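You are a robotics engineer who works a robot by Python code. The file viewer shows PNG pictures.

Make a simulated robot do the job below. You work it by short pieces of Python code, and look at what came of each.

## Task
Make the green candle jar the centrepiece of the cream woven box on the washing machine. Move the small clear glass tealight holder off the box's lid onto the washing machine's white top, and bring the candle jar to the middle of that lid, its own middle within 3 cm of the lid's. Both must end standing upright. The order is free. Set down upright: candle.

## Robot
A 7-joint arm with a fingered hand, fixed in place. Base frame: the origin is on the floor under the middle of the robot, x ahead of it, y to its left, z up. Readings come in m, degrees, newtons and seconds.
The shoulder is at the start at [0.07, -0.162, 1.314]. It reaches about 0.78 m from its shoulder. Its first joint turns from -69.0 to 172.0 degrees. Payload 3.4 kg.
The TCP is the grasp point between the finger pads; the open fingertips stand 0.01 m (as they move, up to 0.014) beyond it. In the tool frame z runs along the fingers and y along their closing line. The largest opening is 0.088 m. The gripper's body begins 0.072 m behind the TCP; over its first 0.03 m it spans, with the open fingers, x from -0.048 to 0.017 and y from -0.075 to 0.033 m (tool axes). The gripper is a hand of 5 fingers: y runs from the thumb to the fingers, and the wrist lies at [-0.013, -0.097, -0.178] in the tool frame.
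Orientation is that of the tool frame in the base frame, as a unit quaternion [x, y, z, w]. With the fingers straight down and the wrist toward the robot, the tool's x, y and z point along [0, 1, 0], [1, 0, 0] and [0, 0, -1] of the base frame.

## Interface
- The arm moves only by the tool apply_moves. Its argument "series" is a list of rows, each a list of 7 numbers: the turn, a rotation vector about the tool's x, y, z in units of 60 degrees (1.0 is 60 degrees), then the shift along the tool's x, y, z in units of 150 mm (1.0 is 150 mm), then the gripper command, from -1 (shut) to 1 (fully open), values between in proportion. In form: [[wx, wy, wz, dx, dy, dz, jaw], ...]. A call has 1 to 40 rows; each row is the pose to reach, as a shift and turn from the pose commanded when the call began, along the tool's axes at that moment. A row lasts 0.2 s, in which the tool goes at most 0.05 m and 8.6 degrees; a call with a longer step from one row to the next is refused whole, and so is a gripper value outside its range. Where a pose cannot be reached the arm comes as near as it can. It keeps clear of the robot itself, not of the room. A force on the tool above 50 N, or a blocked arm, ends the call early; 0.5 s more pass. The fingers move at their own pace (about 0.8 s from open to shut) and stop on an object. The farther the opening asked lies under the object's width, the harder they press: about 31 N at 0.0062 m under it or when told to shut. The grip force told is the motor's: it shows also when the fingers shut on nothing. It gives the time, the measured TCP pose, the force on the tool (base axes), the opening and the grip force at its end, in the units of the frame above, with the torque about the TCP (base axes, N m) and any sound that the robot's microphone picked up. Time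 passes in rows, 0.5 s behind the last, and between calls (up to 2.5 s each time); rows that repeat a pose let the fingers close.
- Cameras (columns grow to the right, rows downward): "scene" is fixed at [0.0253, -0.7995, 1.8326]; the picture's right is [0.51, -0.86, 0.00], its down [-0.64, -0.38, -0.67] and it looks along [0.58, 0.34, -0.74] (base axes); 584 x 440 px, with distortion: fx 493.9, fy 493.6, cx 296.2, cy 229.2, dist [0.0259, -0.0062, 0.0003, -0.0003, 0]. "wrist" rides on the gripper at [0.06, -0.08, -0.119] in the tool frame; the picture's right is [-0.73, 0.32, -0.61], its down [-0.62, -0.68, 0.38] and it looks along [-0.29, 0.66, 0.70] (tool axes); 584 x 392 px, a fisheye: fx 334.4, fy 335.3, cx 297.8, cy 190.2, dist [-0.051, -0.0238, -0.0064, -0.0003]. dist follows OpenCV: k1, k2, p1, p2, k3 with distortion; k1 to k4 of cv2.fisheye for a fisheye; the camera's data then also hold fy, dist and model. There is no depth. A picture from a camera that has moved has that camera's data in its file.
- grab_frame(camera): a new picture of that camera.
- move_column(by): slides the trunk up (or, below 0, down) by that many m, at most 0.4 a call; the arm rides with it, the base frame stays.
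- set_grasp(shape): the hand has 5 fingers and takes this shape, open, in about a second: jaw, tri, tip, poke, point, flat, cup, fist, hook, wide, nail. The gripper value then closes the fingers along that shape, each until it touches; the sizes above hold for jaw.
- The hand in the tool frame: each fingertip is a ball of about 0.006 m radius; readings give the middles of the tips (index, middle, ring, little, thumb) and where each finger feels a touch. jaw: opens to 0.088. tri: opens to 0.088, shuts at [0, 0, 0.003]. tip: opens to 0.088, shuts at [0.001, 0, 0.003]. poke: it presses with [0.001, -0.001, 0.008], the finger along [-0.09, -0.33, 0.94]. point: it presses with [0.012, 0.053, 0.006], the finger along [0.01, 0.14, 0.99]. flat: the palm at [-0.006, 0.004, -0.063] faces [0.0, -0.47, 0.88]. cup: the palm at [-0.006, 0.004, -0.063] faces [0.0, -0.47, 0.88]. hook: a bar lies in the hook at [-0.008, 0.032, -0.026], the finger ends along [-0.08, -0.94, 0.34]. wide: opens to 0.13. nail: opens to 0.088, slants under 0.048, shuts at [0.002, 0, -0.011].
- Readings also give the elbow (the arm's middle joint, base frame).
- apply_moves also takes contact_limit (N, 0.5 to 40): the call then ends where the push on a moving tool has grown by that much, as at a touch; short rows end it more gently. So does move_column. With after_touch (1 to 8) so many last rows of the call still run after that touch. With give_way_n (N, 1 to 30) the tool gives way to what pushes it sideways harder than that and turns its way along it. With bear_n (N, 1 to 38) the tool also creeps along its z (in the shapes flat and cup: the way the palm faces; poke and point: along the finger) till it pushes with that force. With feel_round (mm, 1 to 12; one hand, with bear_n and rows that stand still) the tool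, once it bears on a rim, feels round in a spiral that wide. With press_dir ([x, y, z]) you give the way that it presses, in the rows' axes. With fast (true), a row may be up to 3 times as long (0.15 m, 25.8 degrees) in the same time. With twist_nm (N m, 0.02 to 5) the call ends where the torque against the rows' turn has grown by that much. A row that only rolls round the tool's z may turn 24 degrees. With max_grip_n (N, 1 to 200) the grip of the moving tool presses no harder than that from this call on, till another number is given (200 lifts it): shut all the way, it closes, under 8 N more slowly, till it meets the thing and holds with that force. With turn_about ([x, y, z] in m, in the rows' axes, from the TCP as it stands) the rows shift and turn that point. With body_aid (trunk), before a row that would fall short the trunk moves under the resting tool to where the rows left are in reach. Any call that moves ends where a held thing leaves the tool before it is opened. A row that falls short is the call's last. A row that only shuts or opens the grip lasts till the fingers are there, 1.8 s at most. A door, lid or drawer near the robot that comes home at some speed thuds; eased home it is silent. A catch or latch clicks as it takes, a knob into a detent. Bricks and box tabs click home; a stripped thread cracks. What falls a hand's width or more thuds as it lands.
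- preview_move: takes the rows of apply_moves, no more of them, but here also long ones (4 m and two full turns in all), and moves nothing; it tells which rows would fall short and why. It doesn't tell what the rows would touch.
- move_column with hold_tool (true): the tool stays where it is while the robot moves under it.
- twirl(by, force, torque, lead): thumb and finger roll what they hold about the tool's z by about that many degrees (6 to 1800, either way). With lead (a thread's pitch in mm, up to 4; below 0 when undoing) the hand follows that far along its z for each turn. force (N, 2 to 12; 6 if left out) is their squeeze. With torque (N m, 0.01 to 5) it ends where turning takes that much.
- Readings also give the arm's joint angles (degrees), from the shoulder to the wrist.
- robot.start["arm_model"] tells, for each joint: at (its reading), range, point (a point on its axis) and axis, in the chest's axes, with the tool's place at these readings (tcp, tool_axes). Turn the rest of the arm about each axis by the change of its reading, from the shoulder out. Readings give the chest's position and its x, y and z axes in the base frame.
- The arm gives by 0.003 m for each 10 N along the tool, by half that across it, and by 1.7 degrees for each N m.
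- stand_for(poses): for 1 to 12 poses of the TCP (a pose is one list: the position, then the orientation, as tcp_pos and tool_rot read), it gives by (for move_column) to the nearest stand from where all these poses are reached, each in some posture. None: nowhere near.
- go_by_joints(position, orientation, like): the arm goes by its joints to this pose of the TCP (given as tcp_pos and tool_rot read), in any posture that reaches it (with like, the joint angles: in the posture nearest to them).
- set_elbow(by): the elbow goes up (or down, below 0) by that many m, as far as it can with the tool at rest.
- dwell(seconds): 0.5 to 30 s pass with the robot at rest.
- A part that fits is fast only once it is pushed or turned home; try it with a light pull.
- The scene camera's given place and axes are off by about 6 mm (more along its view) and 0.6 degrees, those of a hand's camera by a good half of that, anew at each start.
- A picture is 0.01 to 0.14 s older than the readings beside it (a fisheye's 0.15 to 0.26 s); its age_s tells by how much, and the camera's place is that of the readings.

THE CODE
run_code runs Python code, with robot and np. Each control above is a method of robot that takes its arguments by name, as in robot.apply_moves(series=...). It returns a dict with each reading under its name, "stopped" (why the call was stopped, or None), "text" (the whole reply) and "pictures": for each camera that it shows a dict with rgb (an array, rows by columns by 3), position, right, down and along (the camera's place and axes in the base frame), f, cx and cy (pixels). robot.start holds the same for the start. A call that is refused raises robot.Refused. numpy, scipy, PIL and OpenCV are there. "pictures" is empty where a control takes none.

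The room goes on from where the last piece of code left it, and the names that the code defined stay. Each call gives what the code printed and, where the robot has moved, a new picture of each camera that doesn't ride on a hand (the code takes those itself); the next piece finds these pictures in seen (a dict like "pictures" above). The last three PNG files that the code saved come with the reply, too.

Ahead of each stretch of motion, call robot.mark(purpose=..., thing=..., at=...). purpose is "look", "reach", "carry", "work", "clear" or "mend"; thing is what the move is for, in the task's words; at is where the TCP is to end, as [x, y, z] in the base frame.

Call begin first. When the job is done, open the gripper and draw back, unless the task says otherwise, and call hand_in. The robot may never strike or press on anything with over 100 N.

Request:
begin()

```text
The code runs in /workdir/runs/start0.
time: 0.0
tcp_pos: [0.2649, -0.3721, 1.2816]
tool_rot: [0.706, 0.708, 0.001, -0.001]
wrist_force: [-0.1, -0.4, -0.7]
wrist_torque: [-0.01, 0.03, 0.0]
width: 0.0877
grasp_force: 0.1
shape: jaw
fingertips: [[0.0044, 0.0485, 0.0019], [-0.0086, 0.0503, 0.0027], [-0.0231, 0.0496, 0.0005], [-0.0358, 0.0479, -0.0161], [0.0006, -0.0504, 0.0017]]
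joint angles: [66.9, 128.8, -43.4, 133.3, 111.3, -63.5, 14.3]
elbow: [-0.0858, -0.4173, 1.4026]
trunk travel left (down, up): [-0.8, 0.14]
chest position: [-0.0019, -0.0015, 1.3131]
chest axes: [[1.0, 0.0002, 0.0007], [-0.0002, 1.0, 0.0023], [-0.0007, -0.0023, 1.0]]
at 0 s; pictures: scene
```

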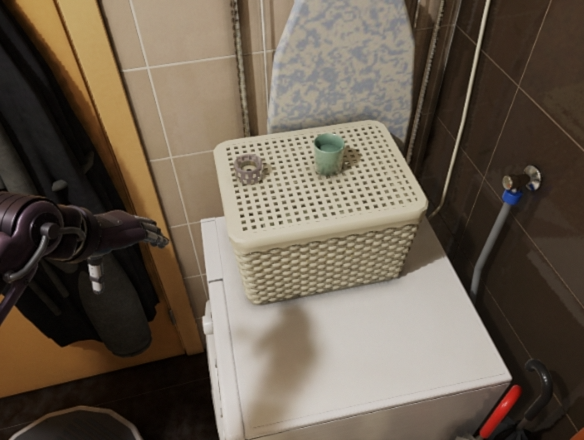

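```python
import numpy as np, cv2
from PIL import Image
print({k:v for k,v in robot.start.items() if k not in('pictures','text')})
s=robot.grab_frame(camera='scene'); w=robot.grab_frame(camera='wrist')
print(s.keys())
for r in (s,w):
    for k,p in r['pictures'].items():
        print(k,{a:b for a,b in p.items() if a!='rgb'})
S0=s['pictures']['scene']; W0=w['pictures']['wrist']
Image.fromarray(S0['rgb']).resize((1752,1320),Image.LANCZOS).save('s0.png')
Image.fromarray(S0['rgb'][100:320,190:450]).resize((1560,1320),Image.BICUBIC).save('s0c.png')
Image.fromarray(W0['rgb']).resize((1752,1176),Image.LANCZOS).save('w0.png')
```

```text
{'stopped': None, 'time': 0.0, 'tcp_pos': [0.2649, -0.3721, 1.2816], 'tool_rot': [0.706, 0.708, 0.001, -0.001], 'wrist_force': [-0.1, -0.4, -0.7], 'wrist_torque': [-0.01, 0.03, 0.0], 'width': 0.0877, 'grasp_force': 0.1, 'shape': 'jaw', 'fingertips': [[0.0044, 0.0485, 0.0019], [-0.0086, 0.0503, 0.0027], [-0.0231, 0.0496, 0.0005], [-0.0358, 0.0479, -0.0161], [0.0006, -0.0504, 0.0017]], 'joint angles': [66.9, 128.8, -43.4, 133.3, 111.3, -63.5, 14.3], 'elbow': [-0.0858, -0.4173, 1.4026], 'trunk travel left (down, up)': [-0.8, 0.14], 'chest position': [-0.0019, -0.0015, 1.3131], 'chest axes': [[1.0, 0.0002, 0.0007], [-0.0002, 1.0, 0.0023], [-0.0007, -0.0023, 1.0]], 'arm_model': {'at': [66.93, 128.78, -43.41, 133.3, 111.28, -63.49, 14.27], 'range': [[-66.0, 170.0], [-23.0, 147.0], [-147.0, 147.0], [2.0, 144.0], [-164.0, 164.0], [-81.0, 81.0], [-172.0, 172.0]], 'point': [[0.071, -0.0921, 0.0002], [0.071, -0.1586, 0.0003], [0.0176, -0.2308, 0.0233], [-0.0848, -0.4116, 0.0899], [-0.0013, -0.4176, 0.1177], [0.1694, -0.3782, 0.1469], [0.2024, -0.3783, 0.1029]], 'axis': [[0.0, -1.0, 0.0023], [-0.3925, -0.0021, -0.9198], [-0.576, -0.779, 0.2476], [-0.2512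, 0.4569, 0.8533], [0.9612, 0.2218, 0.1642], [0.1976, -0.9685, 0.1514], [0.6014, -0.0022, -0.7989]], 'slides': [False, False, False, False, False, False, False], 'tcp': [0.2661, -0.3661, -0.031], 'tool_axes': [[-0.0007, 1.0, -0.0033], [1.0, 0.0007, -0.0005], [-0.0005, -0.0033, -1.0]]}}
dict_keys(['stopped', 'text', 'taken', 'pictures'])
scene {'position': array([ 0.0253, -0.7995,  1.8326]), 'right': array([ 0.5086, -0.861 ,  0.    ]), 'down': array([-0.6392, -0.3776, -0.6699]), 'along': array([ 0.5768,  0.3407, -0.7424]), 'f': 493.9, 'cx': 296.2, 'cy': 229.2, 'fy': 493.6, 'dist': array([ 0.0259, -0.0062,  0.0003, -0.0003,  0.    ]), 'model': 'radial', 'age_s': 0.111}
wrist {'position': array([ 0.1842, -0.3111,  1.4013]), 'right': array([ 0.3229, -0.7264,  0.6068]), 'down': array([-0.6805, -0.6237, -0.3845]), 'along': array([ 0.6577, -0.2887, -0.6957]), 'f': 334.4, 'cx': 297.8, 'cy': 190.2, 'fy': 335.3, 'dist': array([-0.051 , -0.0238, -0.0064, -0.0003]), 'model': 'fisheye', 'age_s': 0.214}
at 0 s; pictures: s0.png, s0c.png, w0.png
```

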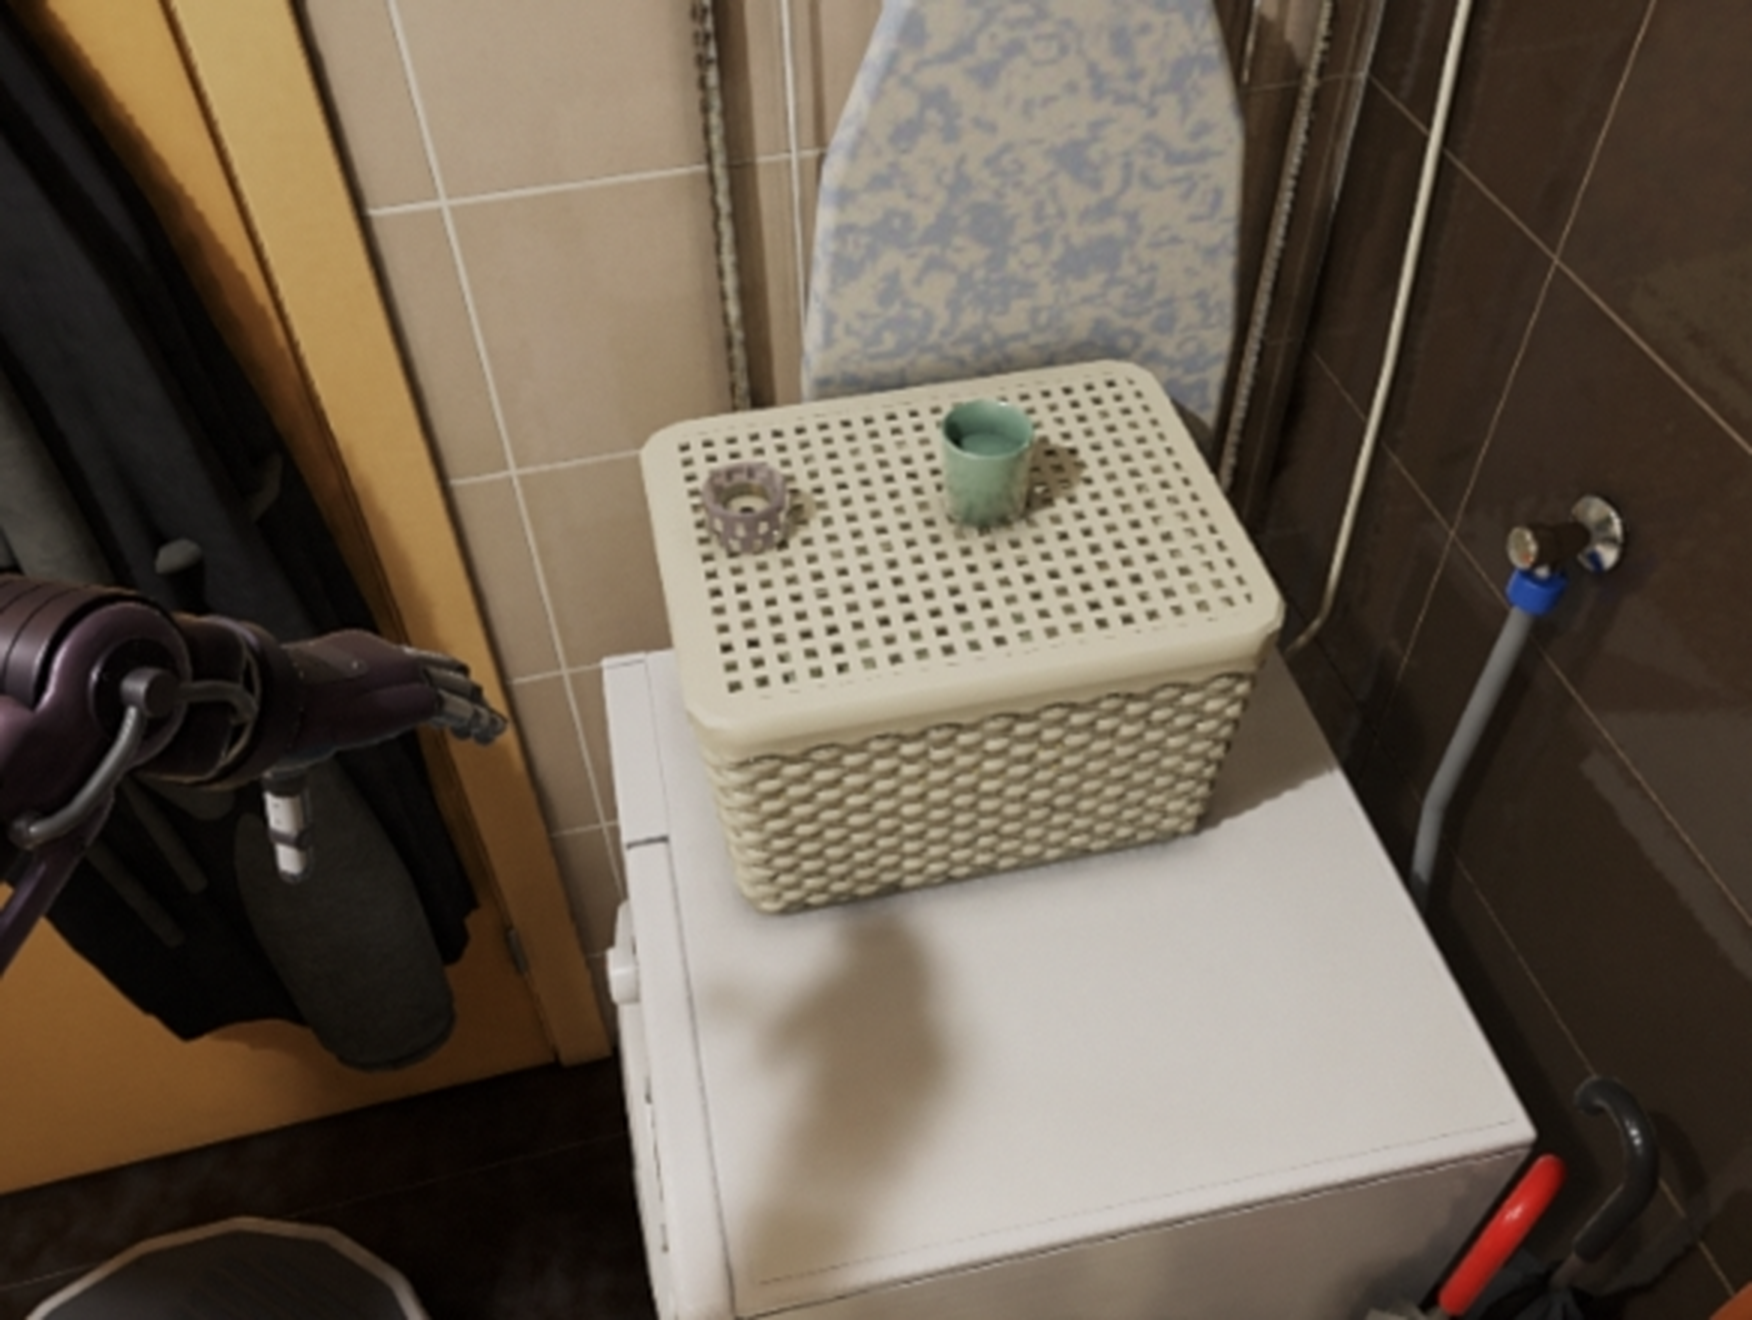

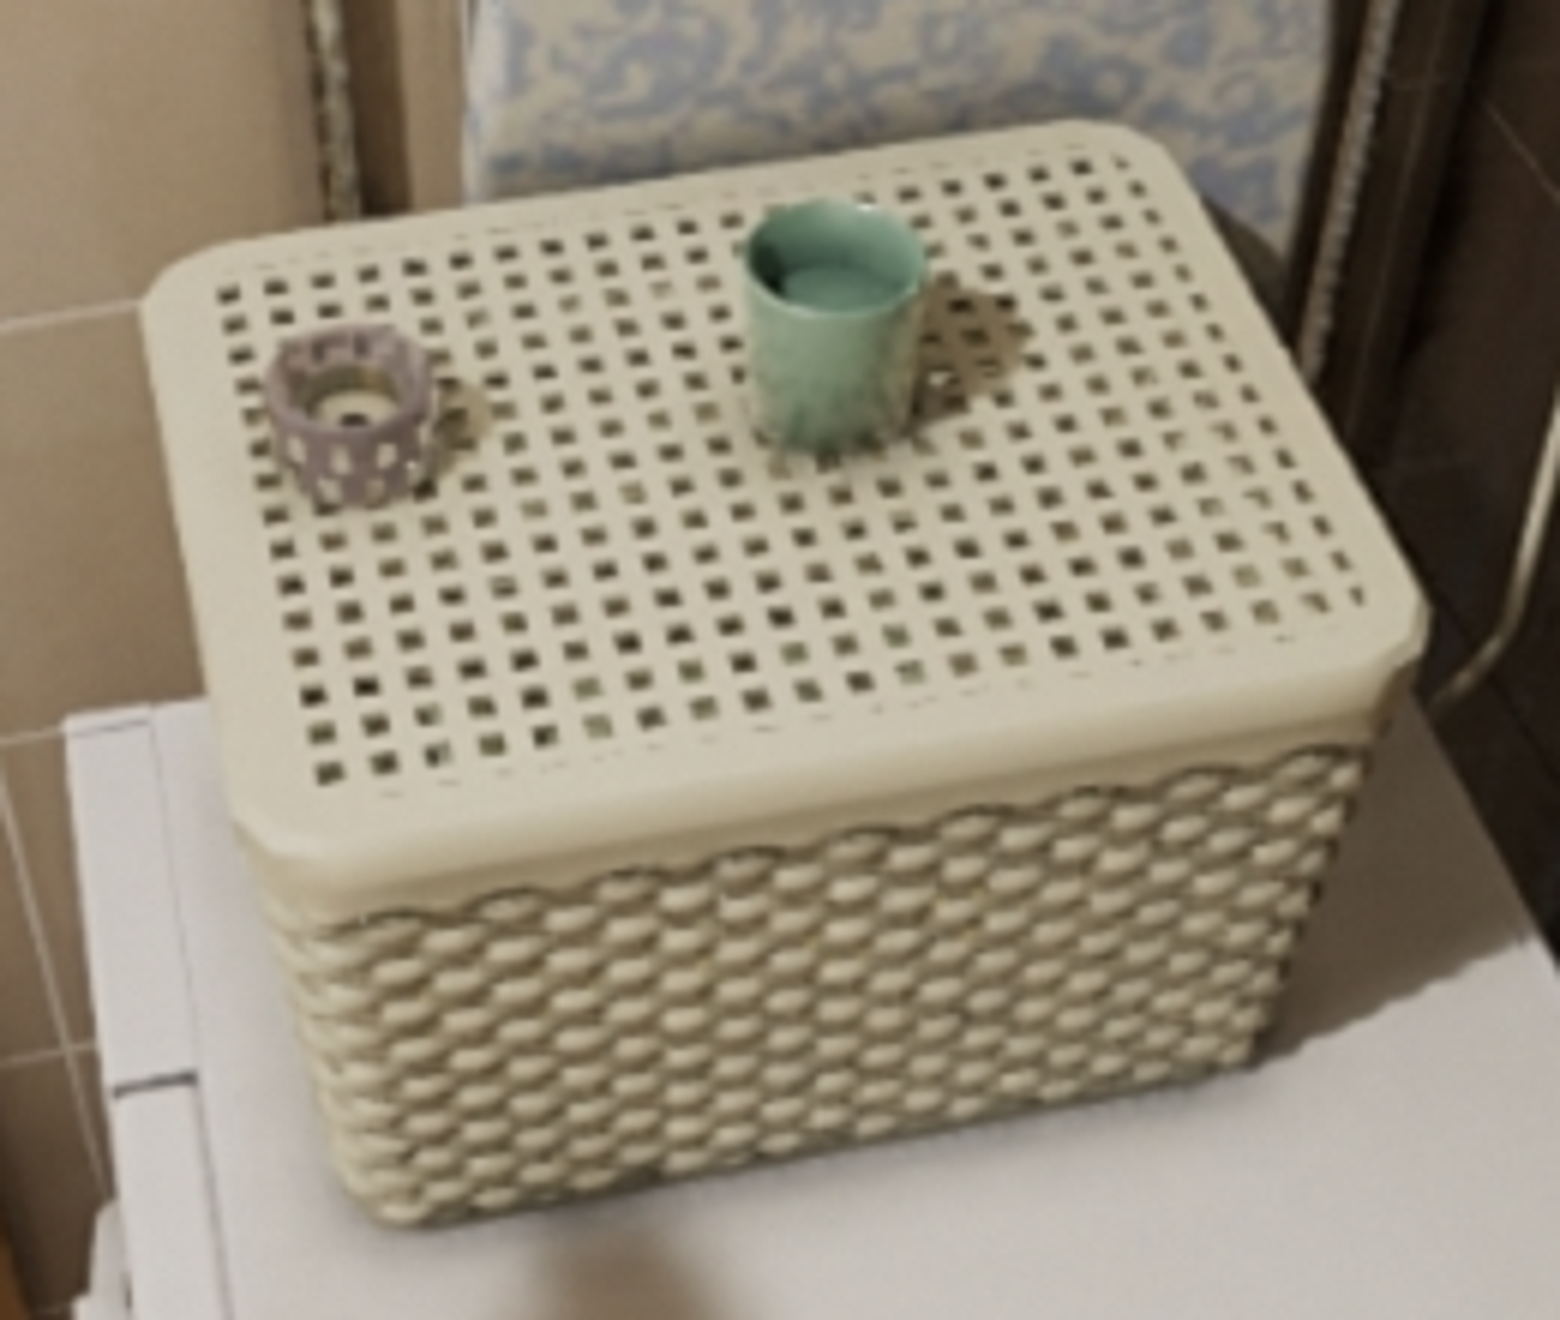

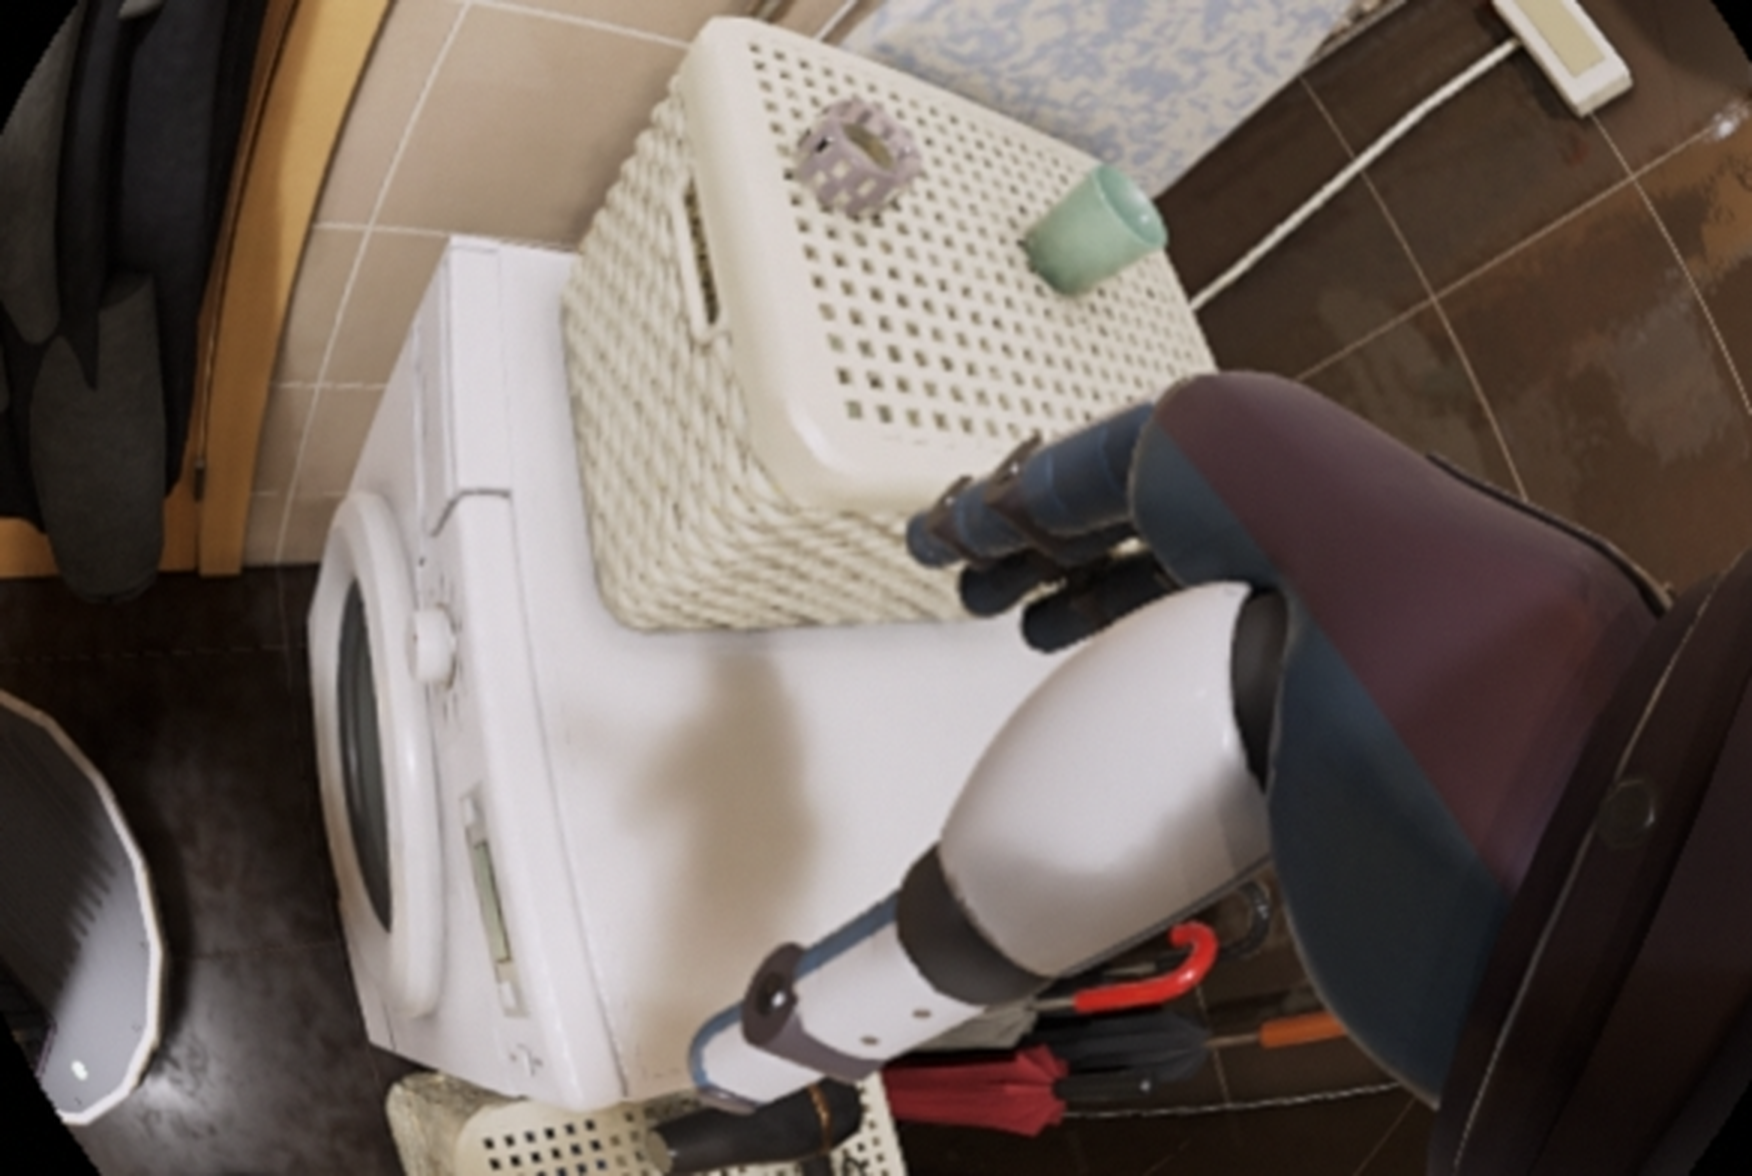

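```python
from scipy.spatial.transform import Rotation as Rot
from scipy.optimize import least_squares
def Kof(p): return np.array([[p['f'],0,p['cx']],[0,p['fy'],p['cy']],[0,0,1.]])
def Rof(p): 
    M=np.array([p['right'],p['down'],p['along']]); U,_,V=np.linalg.svd(M); return U@V
def ray(p,uv):
    a=np.array(uv,float).reshape(-1,1,2)
    if p['model']=='fisheye': n=cv2.fisheye.undistortPoints(a,Kof(p),np.array(p['dist'],float))
    else: n=cv2.undistortPoints(a,Kof(p),np.array(p['dist'],float))
    n=n.reshape(-1,2); d=np.c_[n,np.ones(len(n))]@Rof(p); d/=np.linalg.norm(d,axis=1)[:,None]
    return d[0] if np.ndim(uv)==1 else d
def proj(p,X):
    X=np.array(X,float); c=(X.reshape(-1,3)-p['position'])@Rof(p).T
    if p['model']=='fisheye':
        r=np.hypot(c[:,0],c[:,1]); th=np.arctan2(r,c[:,2]); k=p['dist']
        td=th*(1+k[0]*th**2+k[1]*th**4+k[2]*th**6+k[3]*th**8)
        uv=np.c_[p['f']*td*c[:,0]/r+p['cx'],p['fy']*td*c[:,1]/r+p['cy']]
    else: uv=cv2.projectPoints(c,np.zeros(3),np.zeros(3),Kof(p),np.array(p['dist'],float))[0].reshape(-1,2)
    return uv[0] if X.ndim==1 else uv
def onz(p,uv,z):
    d=ray(p,uv); t=(z-p['position'][2])/d[...,2]; return p['position']+d*np.asarray(t)[...,None]
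def tri(*obs):
    A=np.zeros((3,3));b=np.zeros(3)
    for p,uv in obs:
        d=ray(p,uv);M=np.eye(3)-np.outer(d,d);A+=M;b+=M@p['position']
    X=np.linalg.solve(A,b)
    return X.round(4),[ (proj(p,X)-uv).round(1) for p,uv in obs]
def sc(X,Y): return np.array([190+(X+.5)/6-.5,100+(Y+.5)/6-.5])
def u3(X,Y): return np.array([(X+.5)/3-.5,(Y+.5)/3-.5])
for n,a,b in [('hole nl',sc(328,772),u3(855,410)),('hole fl',sc(229,293),u3(757,47)),('jar top',sc(835,258),u3(1131,207)),
   ('holder top',sc(350,378),u3(870,140)),('wm far corner',sc(66,718),u3(451,238)),('drawer',sc(196,1078),u3(511,493)),('box bottom nl',sc(390,1225),u3(625,628)),('wm near',u3(735,1312),u3(625,1095))]:
    print(n,*tri((S0,a),(W0,b)))
def crop(p,x0,y0,x1,y1,s,name,pts=None):
    im=np.array(Image.fromarray(p['rgb'][y0:y1,x0:x1]).resize(((x1-x0)*s,(y1-y0)*s),Image.BICUBIC))
    if pts is not None:
        for q in np.array(pts).reshape(-1,2):
            cv2.circle(im,(int(round((q[0]-x0+.5)*s-.5)),int(round((q[1]-y0+.5)*s-.5))),2,(255,0,0),-1)
    Image.fromarray(im).save(name)
crop(W0,220,0,420,170,8,'w0c.png')
crop(S0,220,120,360,200,12,'s0d.png')
```

```text
hole nl [ 0.532  -0.381   1.1065] [array([-0.1,  3.2]), array([ 1.7, -4.3])]
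hole fl [ 0.7217 -0.2062  1.1062] [array([0.7, 1.9]), array([ 0.4, -2.3])]
jar top [ 0.7702 -0.4405  1.1804] [array([0.7, 3.3]), array([ 0.9, -3.5])]
holder top [ 0.6729 -0.2983  1.1369] [array([0.7, 2.8]), array([ 0.8, -3.5])]
wm far corner [ 0.6935 -0.0976  0.8308] [array([0. , 2.4]), array([ 0.9, -2.7])]
drawer [ 0.5527 -0.2735  0.8382] [array([-0.8,  2.7]), array([ 1.6, -3. ])]
box bottom nl [ 0.5244 -0.3877  0.85  ] [array([-1.4,  3.9]), array([ 2.5, -4.2])]
wm near [ 0.2654 -0.5343  0.8389] [array([-3.1,  3.7]), array([ 2.9, -3.4])]
at 0 s; pictures: w0c.png, s0d.png
```

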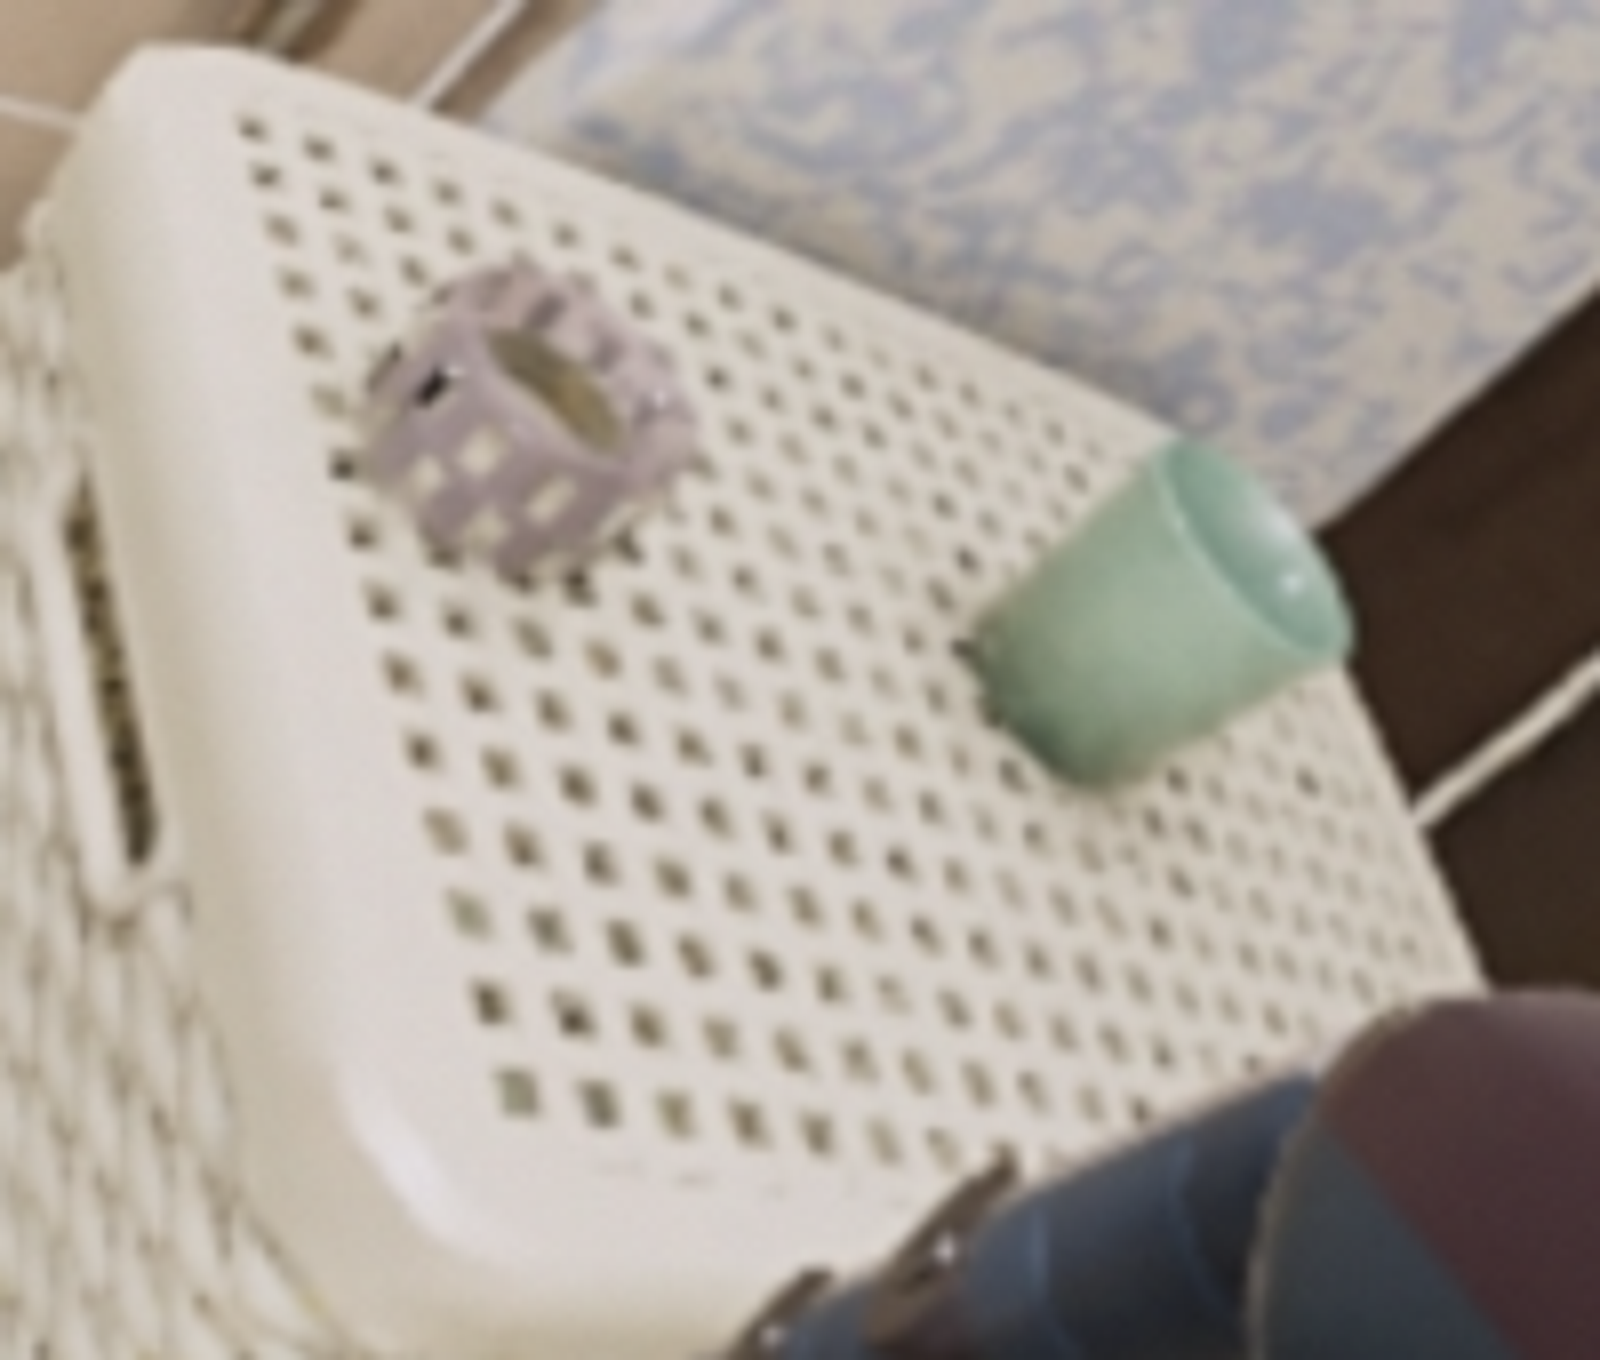

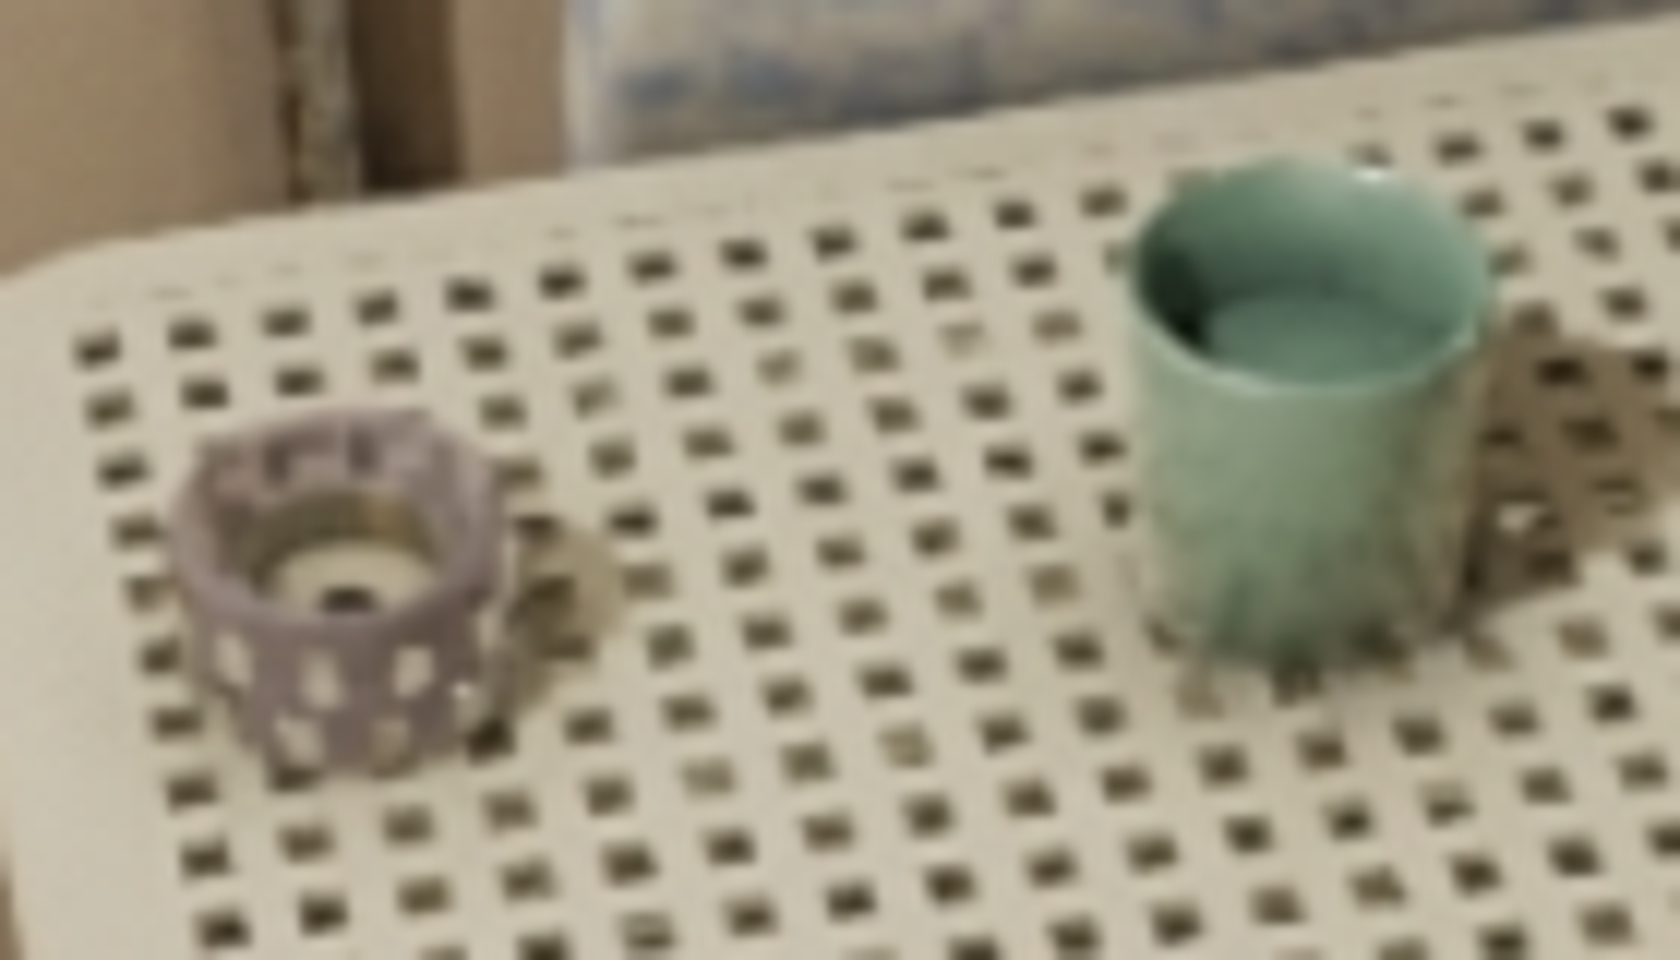

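```python
def wc(X,Y): return np.array([220+(X+.5)/8-.5,(Y+.5)/8-.5])
def pert(p,v):
    q=dict(p); R=Rot.from_rotvec(v[3:6]).as_matrix()
    q['position']=p['position']+v[:3]
    for k in('right','down','along'): q[k]=R@p[k]
    return q
def gridpt(g,ij):
    ij=np.array(ij,float).reshape(-1,2); c,s=np.cos(g[3]),np.sin(g[3])
    u=np.array([c,s,0]); v=np.array([-s,c,0])
    return g[:3]+ij[:,:1]*g[4]*u+ij[:,1:]*g[5]*v
obsS=[((0,0),sc(328,772)),((0,14),sc(229,293)),((19,14),sc(1082,166)),((18,0),sc(1265,612)),((10,0),sc(860,680))]
obsW=[((0,0),wc(519,1093)),((0,14),wc(252,128)),((4,0),wc(818,1135)),((8,14),wc(730,295)),((0,7),wc(362,532))]
def fit(oS,oW,x0):
    def f(x):
        g=x[:6]; a=pert(S0,x[6:12]); b=pert(W0,x[12:18])
        r=[(proj(a,gridpt(g,[o[0] for o in oS]))-np.array([o[1] for o in oS])).ravel()/0.5,
           (proj(b,gridpt(g,[o[0] for o in oW]))-np.array([o[1] for o in oW])).ravel()/0.5,
           x[6:9]/0.005,x[9:12]/np.radians(.45),x[12:15]/0.003,x[15:18]/np.radians(.4)]
        return np.concatenate(r)
    return least_squares(f,x0,loss='soft_l1',x_scale=0.01)
x0=np.r_[0.532,-0.381,1.106,np.radians(-47),0.0184,0.0184,np.zeros(12)]
r=fit(obsS,obsW,x0); x=r.x; print(x.round(4),np.abs(r.fun).max())
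def holes(p,pp,g,rad=2):
    im=p['rgb'].astype(float).mean(2); out=[]
    for i in range(20):
        for j in range(15):
            uv=proj(pp,gridpt(g,(i,j)))[0]; 
            if not(5<uv[0]<im.shape[1]-6 and 5<uv[1]<im.shape[0]-6): continue
            c=uv.copy(); ok=True
            for it in range(4):
                u0,v0=np.round(c).astype(int); P=im[v0-4:v0+5,u0-4:u0+5]
                if P.shape!=(9,9): ok=False;break
                yy,xx=np.mgrid[v0-4:v0+5,u0-4:u0+5]
                bg=np.percentile(P,75); w=np.clip(bg-P-10,0,None)*np.exp(-((xx-c[0])**2+(yy-c[1])**2)/(2*rad**2))
                if w.sum()<60 or bg<175: ok=False;break
                c=np.array([(w*xx).sum(),(w*yy).sum()])/w.sum()
            if ok and np.linalg.norm(c-uv)<1.6: out.append(((i,j),c))
    return out
for it in range(3):
    hS=holes(S0,pert(S0,x[6:12]),x[:6],1.6); hW=holes(W0,pert(W0,x[12:]),x[:6],1.6)
    r=fit(hS,hW,x); x=r.x; print(len(hS),len(hW),x[:6].round(4),x[6:9].round(4),np.degrees(x[9:12]).round(2),x[12:15].round(4),np.degrees(x[15:]).round(2),np.std(r.fun[:-12])*.5)
S0c=pert(S0,x[6:12]);W0c=pert(W0,x[12:]);G=x[:6]
print(np.sqrt(np.diag(np.linalg.inv(r.jac.T@r.jac))).round(4))
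allij=[(i,j) for i in range(21) for j in range(15)]
crop(S0,190,100,450,320,6,'a.png',proj(S0c,gridpt(G,allij)))
crop(W0,220,0,420,170,8,'b.png',proj(W0c,gridpt(G,allij)))
for n,a,b in [('hole nl',sc(328,772),u3(855,410)),('hole fl',sc(229,293),u3(757,47)),('jar top',sc(835,258),u3(1131,207)),
   ('holder top',sc(350,378),u3(870,140)),('wm far corner',sc(66,718),u3(451,238)),('drawer',sc(196,1078),u3(511,493)),('box bottom nl',sc(390,1225),u3(625,628)),('wm near',u3(735,1312),u3(625,1095))]:
    print(n,*tri((S0c,a),(W0c,b)))
```

```text
[ 5.2100e-01 -3.8060e-01  1.1093e+00 -8.1800e-01  1.7900e-02  1.8000e-02
 -4.0000e-03 -1.0000e-04 -1.4000e-03  2.9000e-03  1.2000e-02 -1.6000e-03
  1.2000e-03  1.0000e-04  5.0000e-04 -3.7000e-03  1.5000e-03  5.2000e-03] 1.529701126239986
227 175 [ 0.522  -0.3799  1.1086 -0.8177  0.0179  0.018 ] [-0.005  -0.0006 -0.0023] [ 0.28  0.61 -0.15] [0.0014 0.0002 0.0008] [-0.3   0.12  0.43] 0.2160000562366491
227 175 [ 0.522  -0.3799  1.1086 -0.8177  0.0179  0.018 ] [-0.0051 -0.0007 -0.0023] [ 0.29  0.61 -0.15] [0.0014 0.0002 0.0008] [-0.29  0.12  0.44] 0.21607911274188582
227 175 [ 0.522  -0.3798  1.1086 -0.8177  0.0179  0.018 ] [-0.0051 -0.0007 -0.0024] [ 0.29  0.61 -0.15] [0.0014 0.0002 0.0008] [-0.29  0.12  0.44] 0.21609147264974155
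[0.0049 0.0037 0.0048 0.0067 0.0002 0.0002 0.0046 0.0045 0.0046 0.0028
 0.0021 0.0065 0.0033 0.0029 0.003  0.0023 0.0012 0.0066]
hole nl [ 0.5209 -0.3801  1.1101] [array([-0. ,  0.1]), array([ 0. , -0.1])]
hole fl [ 0.7044 -0.209   1.1109] [array([-0., -0.]), array([-0.,  0.])]
jar top [ 0.7588 -0.438   1.1797] [array([0. , 0.2]), array([ 0. , -0.2])]
holder top [ 0.6586 -0.2987  1.1399] [array([0.1, 0.4]), array([ 0.1, -0.5])]
wm far corner [ 0.6705 -0.1061  0.847 ] [array([0. , 0.5]), array([ 0.2, -0.6])]
drawer [ 0.538  -0.2755  0.8484] [array([ 0. , -0.1]), array([-0. ,  0.1])]
box bottom nl [ 0.5126 -0.3873  0.8566] [array([-0.2,  0.7]), array([ 0.4, -0.7])]
wm near [ 0.2581 -0.5335  0.842 ] [array([ 0.2, -0.2]), array([-0.2,  0.2])]
at 0 s; pictures: a.png, b.png
```

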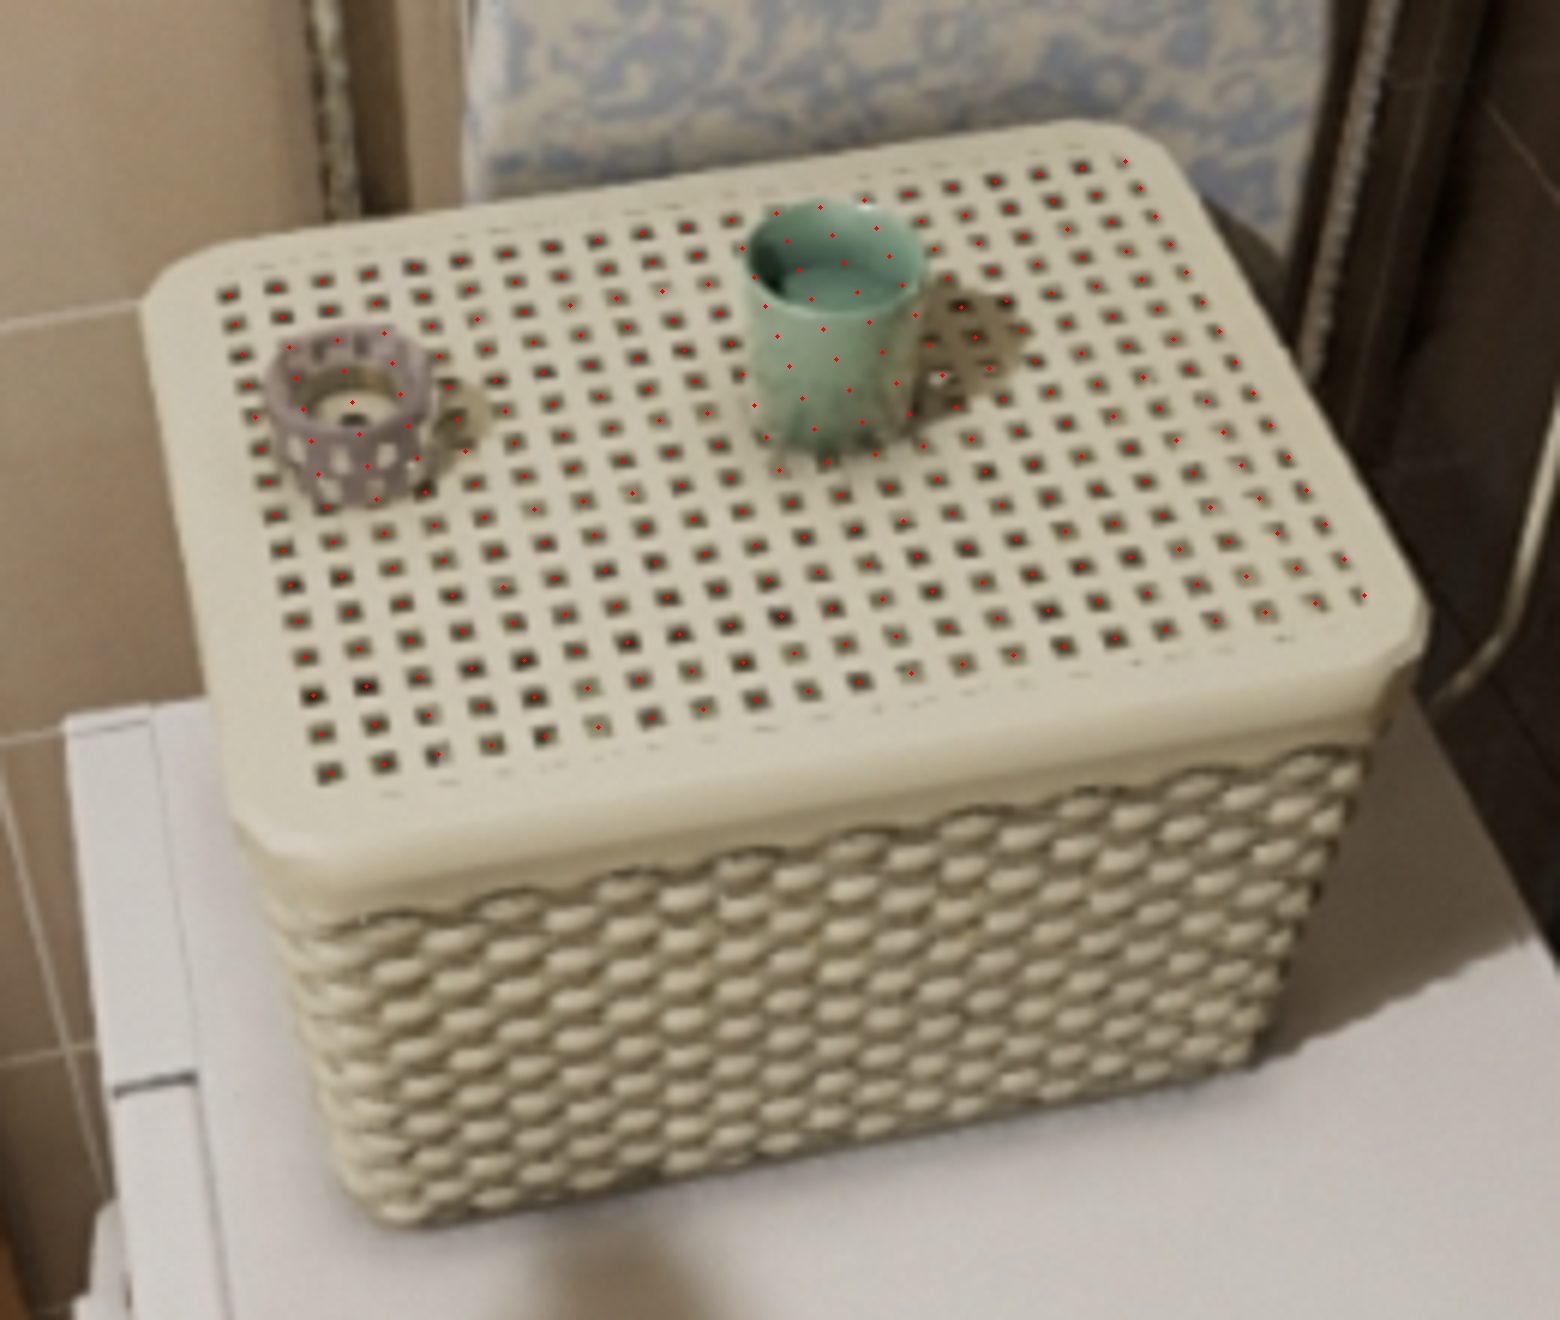

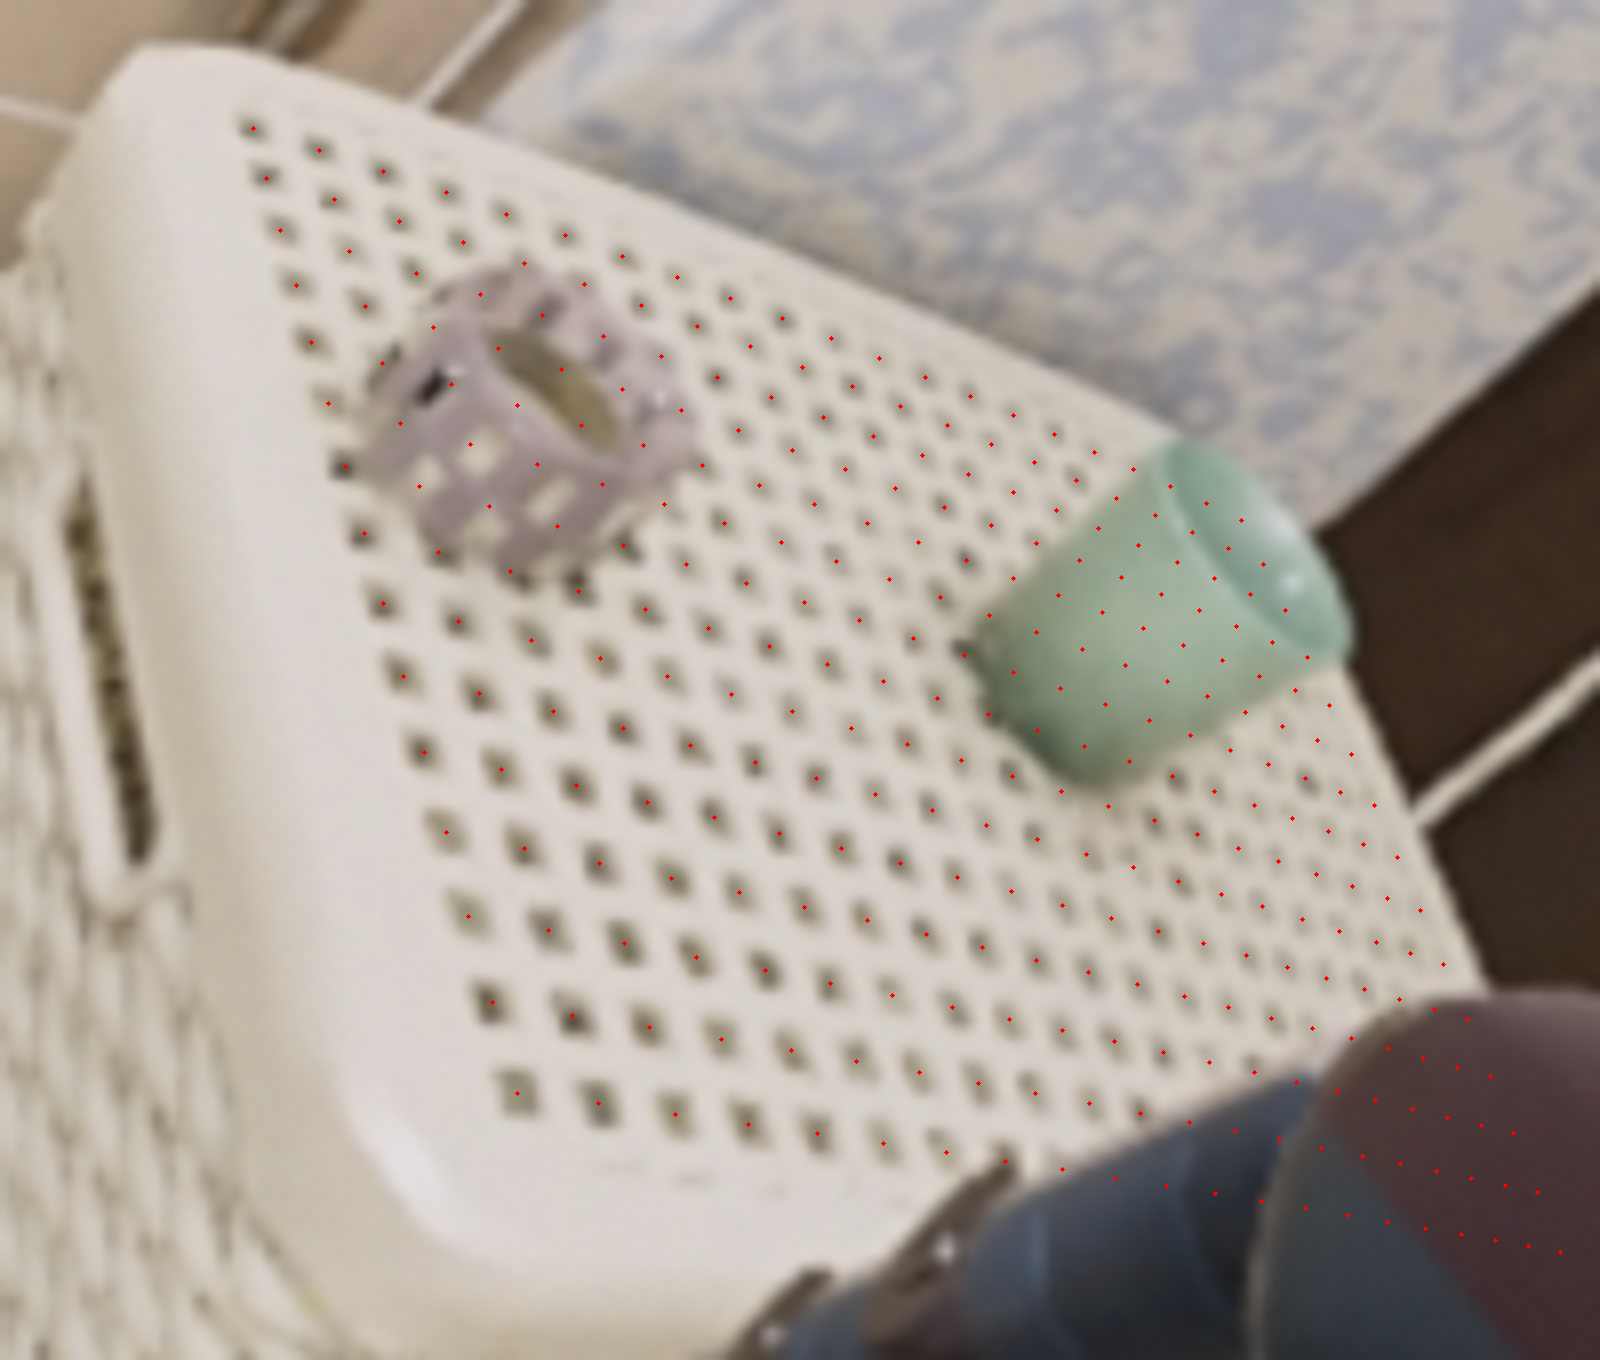

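```python
def sd(X,Y): return np.array([220+(X+.5)/12-.5,120+(Y+.5)/12-.5])
def circfit(obs,c0):
    def f(c):
        return np.concatenate([np.linalg.norm(onz(p,np.array(uv),c[2])[:,:2]-c[:2],axis=1)-c[3] for p,uv in obs])
    r=least_squares(f,c0); return r.x.round(4),np.abs(r.fun).max().round(4)
jS=[sd(*a) for a in[(1128,272),(1170,200),(1240,168),(1310,157),(1400,175),(1470,225),(1493,280),(1460,350),(1390,388),(1310,397),(1230,385),(1160,340)]]
jW=[wc(*a) for a in[(1152,465),(1180,438),(1240,465),(1310,535),(1350,610),(1345,658),(1300,658),(1230,600),(1170,525)]]
print('jar rim',circfit([(S0c,jS),(W0c,jW)],[.759,-.438,1.18,.03]))
hS_=[sd(*a) for a in[(168,520),(205,445),(330,408),(420,412),(490,465),(508,530),(470,595),(350,630),(230,605)]]
hW_=[wc(*a) for a in[(440,295),(470,270),(525,262),(600,295),(670,360),(700,430),(675,480),(600,475),(510,415),(450,345)]]
print('holder rim',circfit([(S0c,hS_),(W0c,hW_)],[.659,-.298,1.14,.03]))
def ring(c,z,r,n=40): 
    t=np.linspace(0,2*np.pi,n,endpoint=False); return np.c_[c[0]+r*np.cos(t),c[1]+r*np.sin(t),np.full(n,z)]
def togrid(X):
    c,s=np.cos(G[3]),np.sin(G[3]); d=np.array(X)[...,:2]-G[:2]; return np.stack([d[...,0]*c+d[...,1]*s,-d[...,0]*s+d[...,1]*c],-1)
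for n,pts in dict(far=[(300,232),(700,173),(1000,130)],left=[(150,370),(185,560),(220,750)],right=[(1200,210),(1290,360),(1400,550)],near=[(450,868),(900,770),(1250,690)]).items():
    for z in (1.109,1.10):
        print(n,z,togrid(onz(S0c,np.array([sc(*a) for a in pts]),z)).round(4).tolist())
print('centre',gridpt(G,(9.9,7)))
for a in [(604,660),(735,1312),(1535,1138),(1280,660),(780,912),(1195,835),(690,1000)]:
    print(a,onz(S0c,u3(*a),0.85).round(3))
```

```text
jar rim (array([ 0.7591, -0.4375,  1.1799,  0.0333]), np.float64(0.0038))
holder rim (array([ 0.6555, -0.3005,  1.1441,  0.031 ]), np.float64(0.0023))
far 1.109 [[0.032, 0.2829], [0.1925, 0.2833], [0.3167, 0.2825]]
far 1.1 [[0.0329, 0.2946], [0.1954, 0.295], [0.3211, 0.2942]]
left 1.109 [[-0.0343, 0.2143], [-0.034, 0.1101], [-0.0336, 0.018]]
left 1.1 [[-0.0343, 0.2251], [-0.0339, 0.1197], [-0.0336, 0.0264]]
right 1.109 [[0.377, 0.2145], [0.3787, 0.1217], [0.3792, 0.0175]]
right 1.1 [[0.3822, 0.2253], [0.3839, 0.1314], [0.3843, 0.0259]]
near 1.109 [[0.0311, -0.0492], [0.1816, -0.0417], [0.3049, -0.0339]]
near 1.1 [[0.0319, -0.0417], [0.1843, -0.0341], [0.3092, -0.0262]]
centre [[ 0.73531082 -0.42342883  1.10862855]]
(604, 660) [ 0.669 -0.109  0.85 ]
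(735, 1312) [ 0.256 -0.536  0.85 ]
(1535, 1138) [ 0.632 -0.947  0.85 ]
(1280, 660) [ 0.972 -0.636  0.85 ]
(780, 912) [ 0.524 -0.394  0.85 ]
(1195, 835) [ 0.754 -0.645  0.85 ]
(690, 1000) [ 0.425 -0.378  0.85 ]
at 0 s; pictures: none, as the robot has not moved
```

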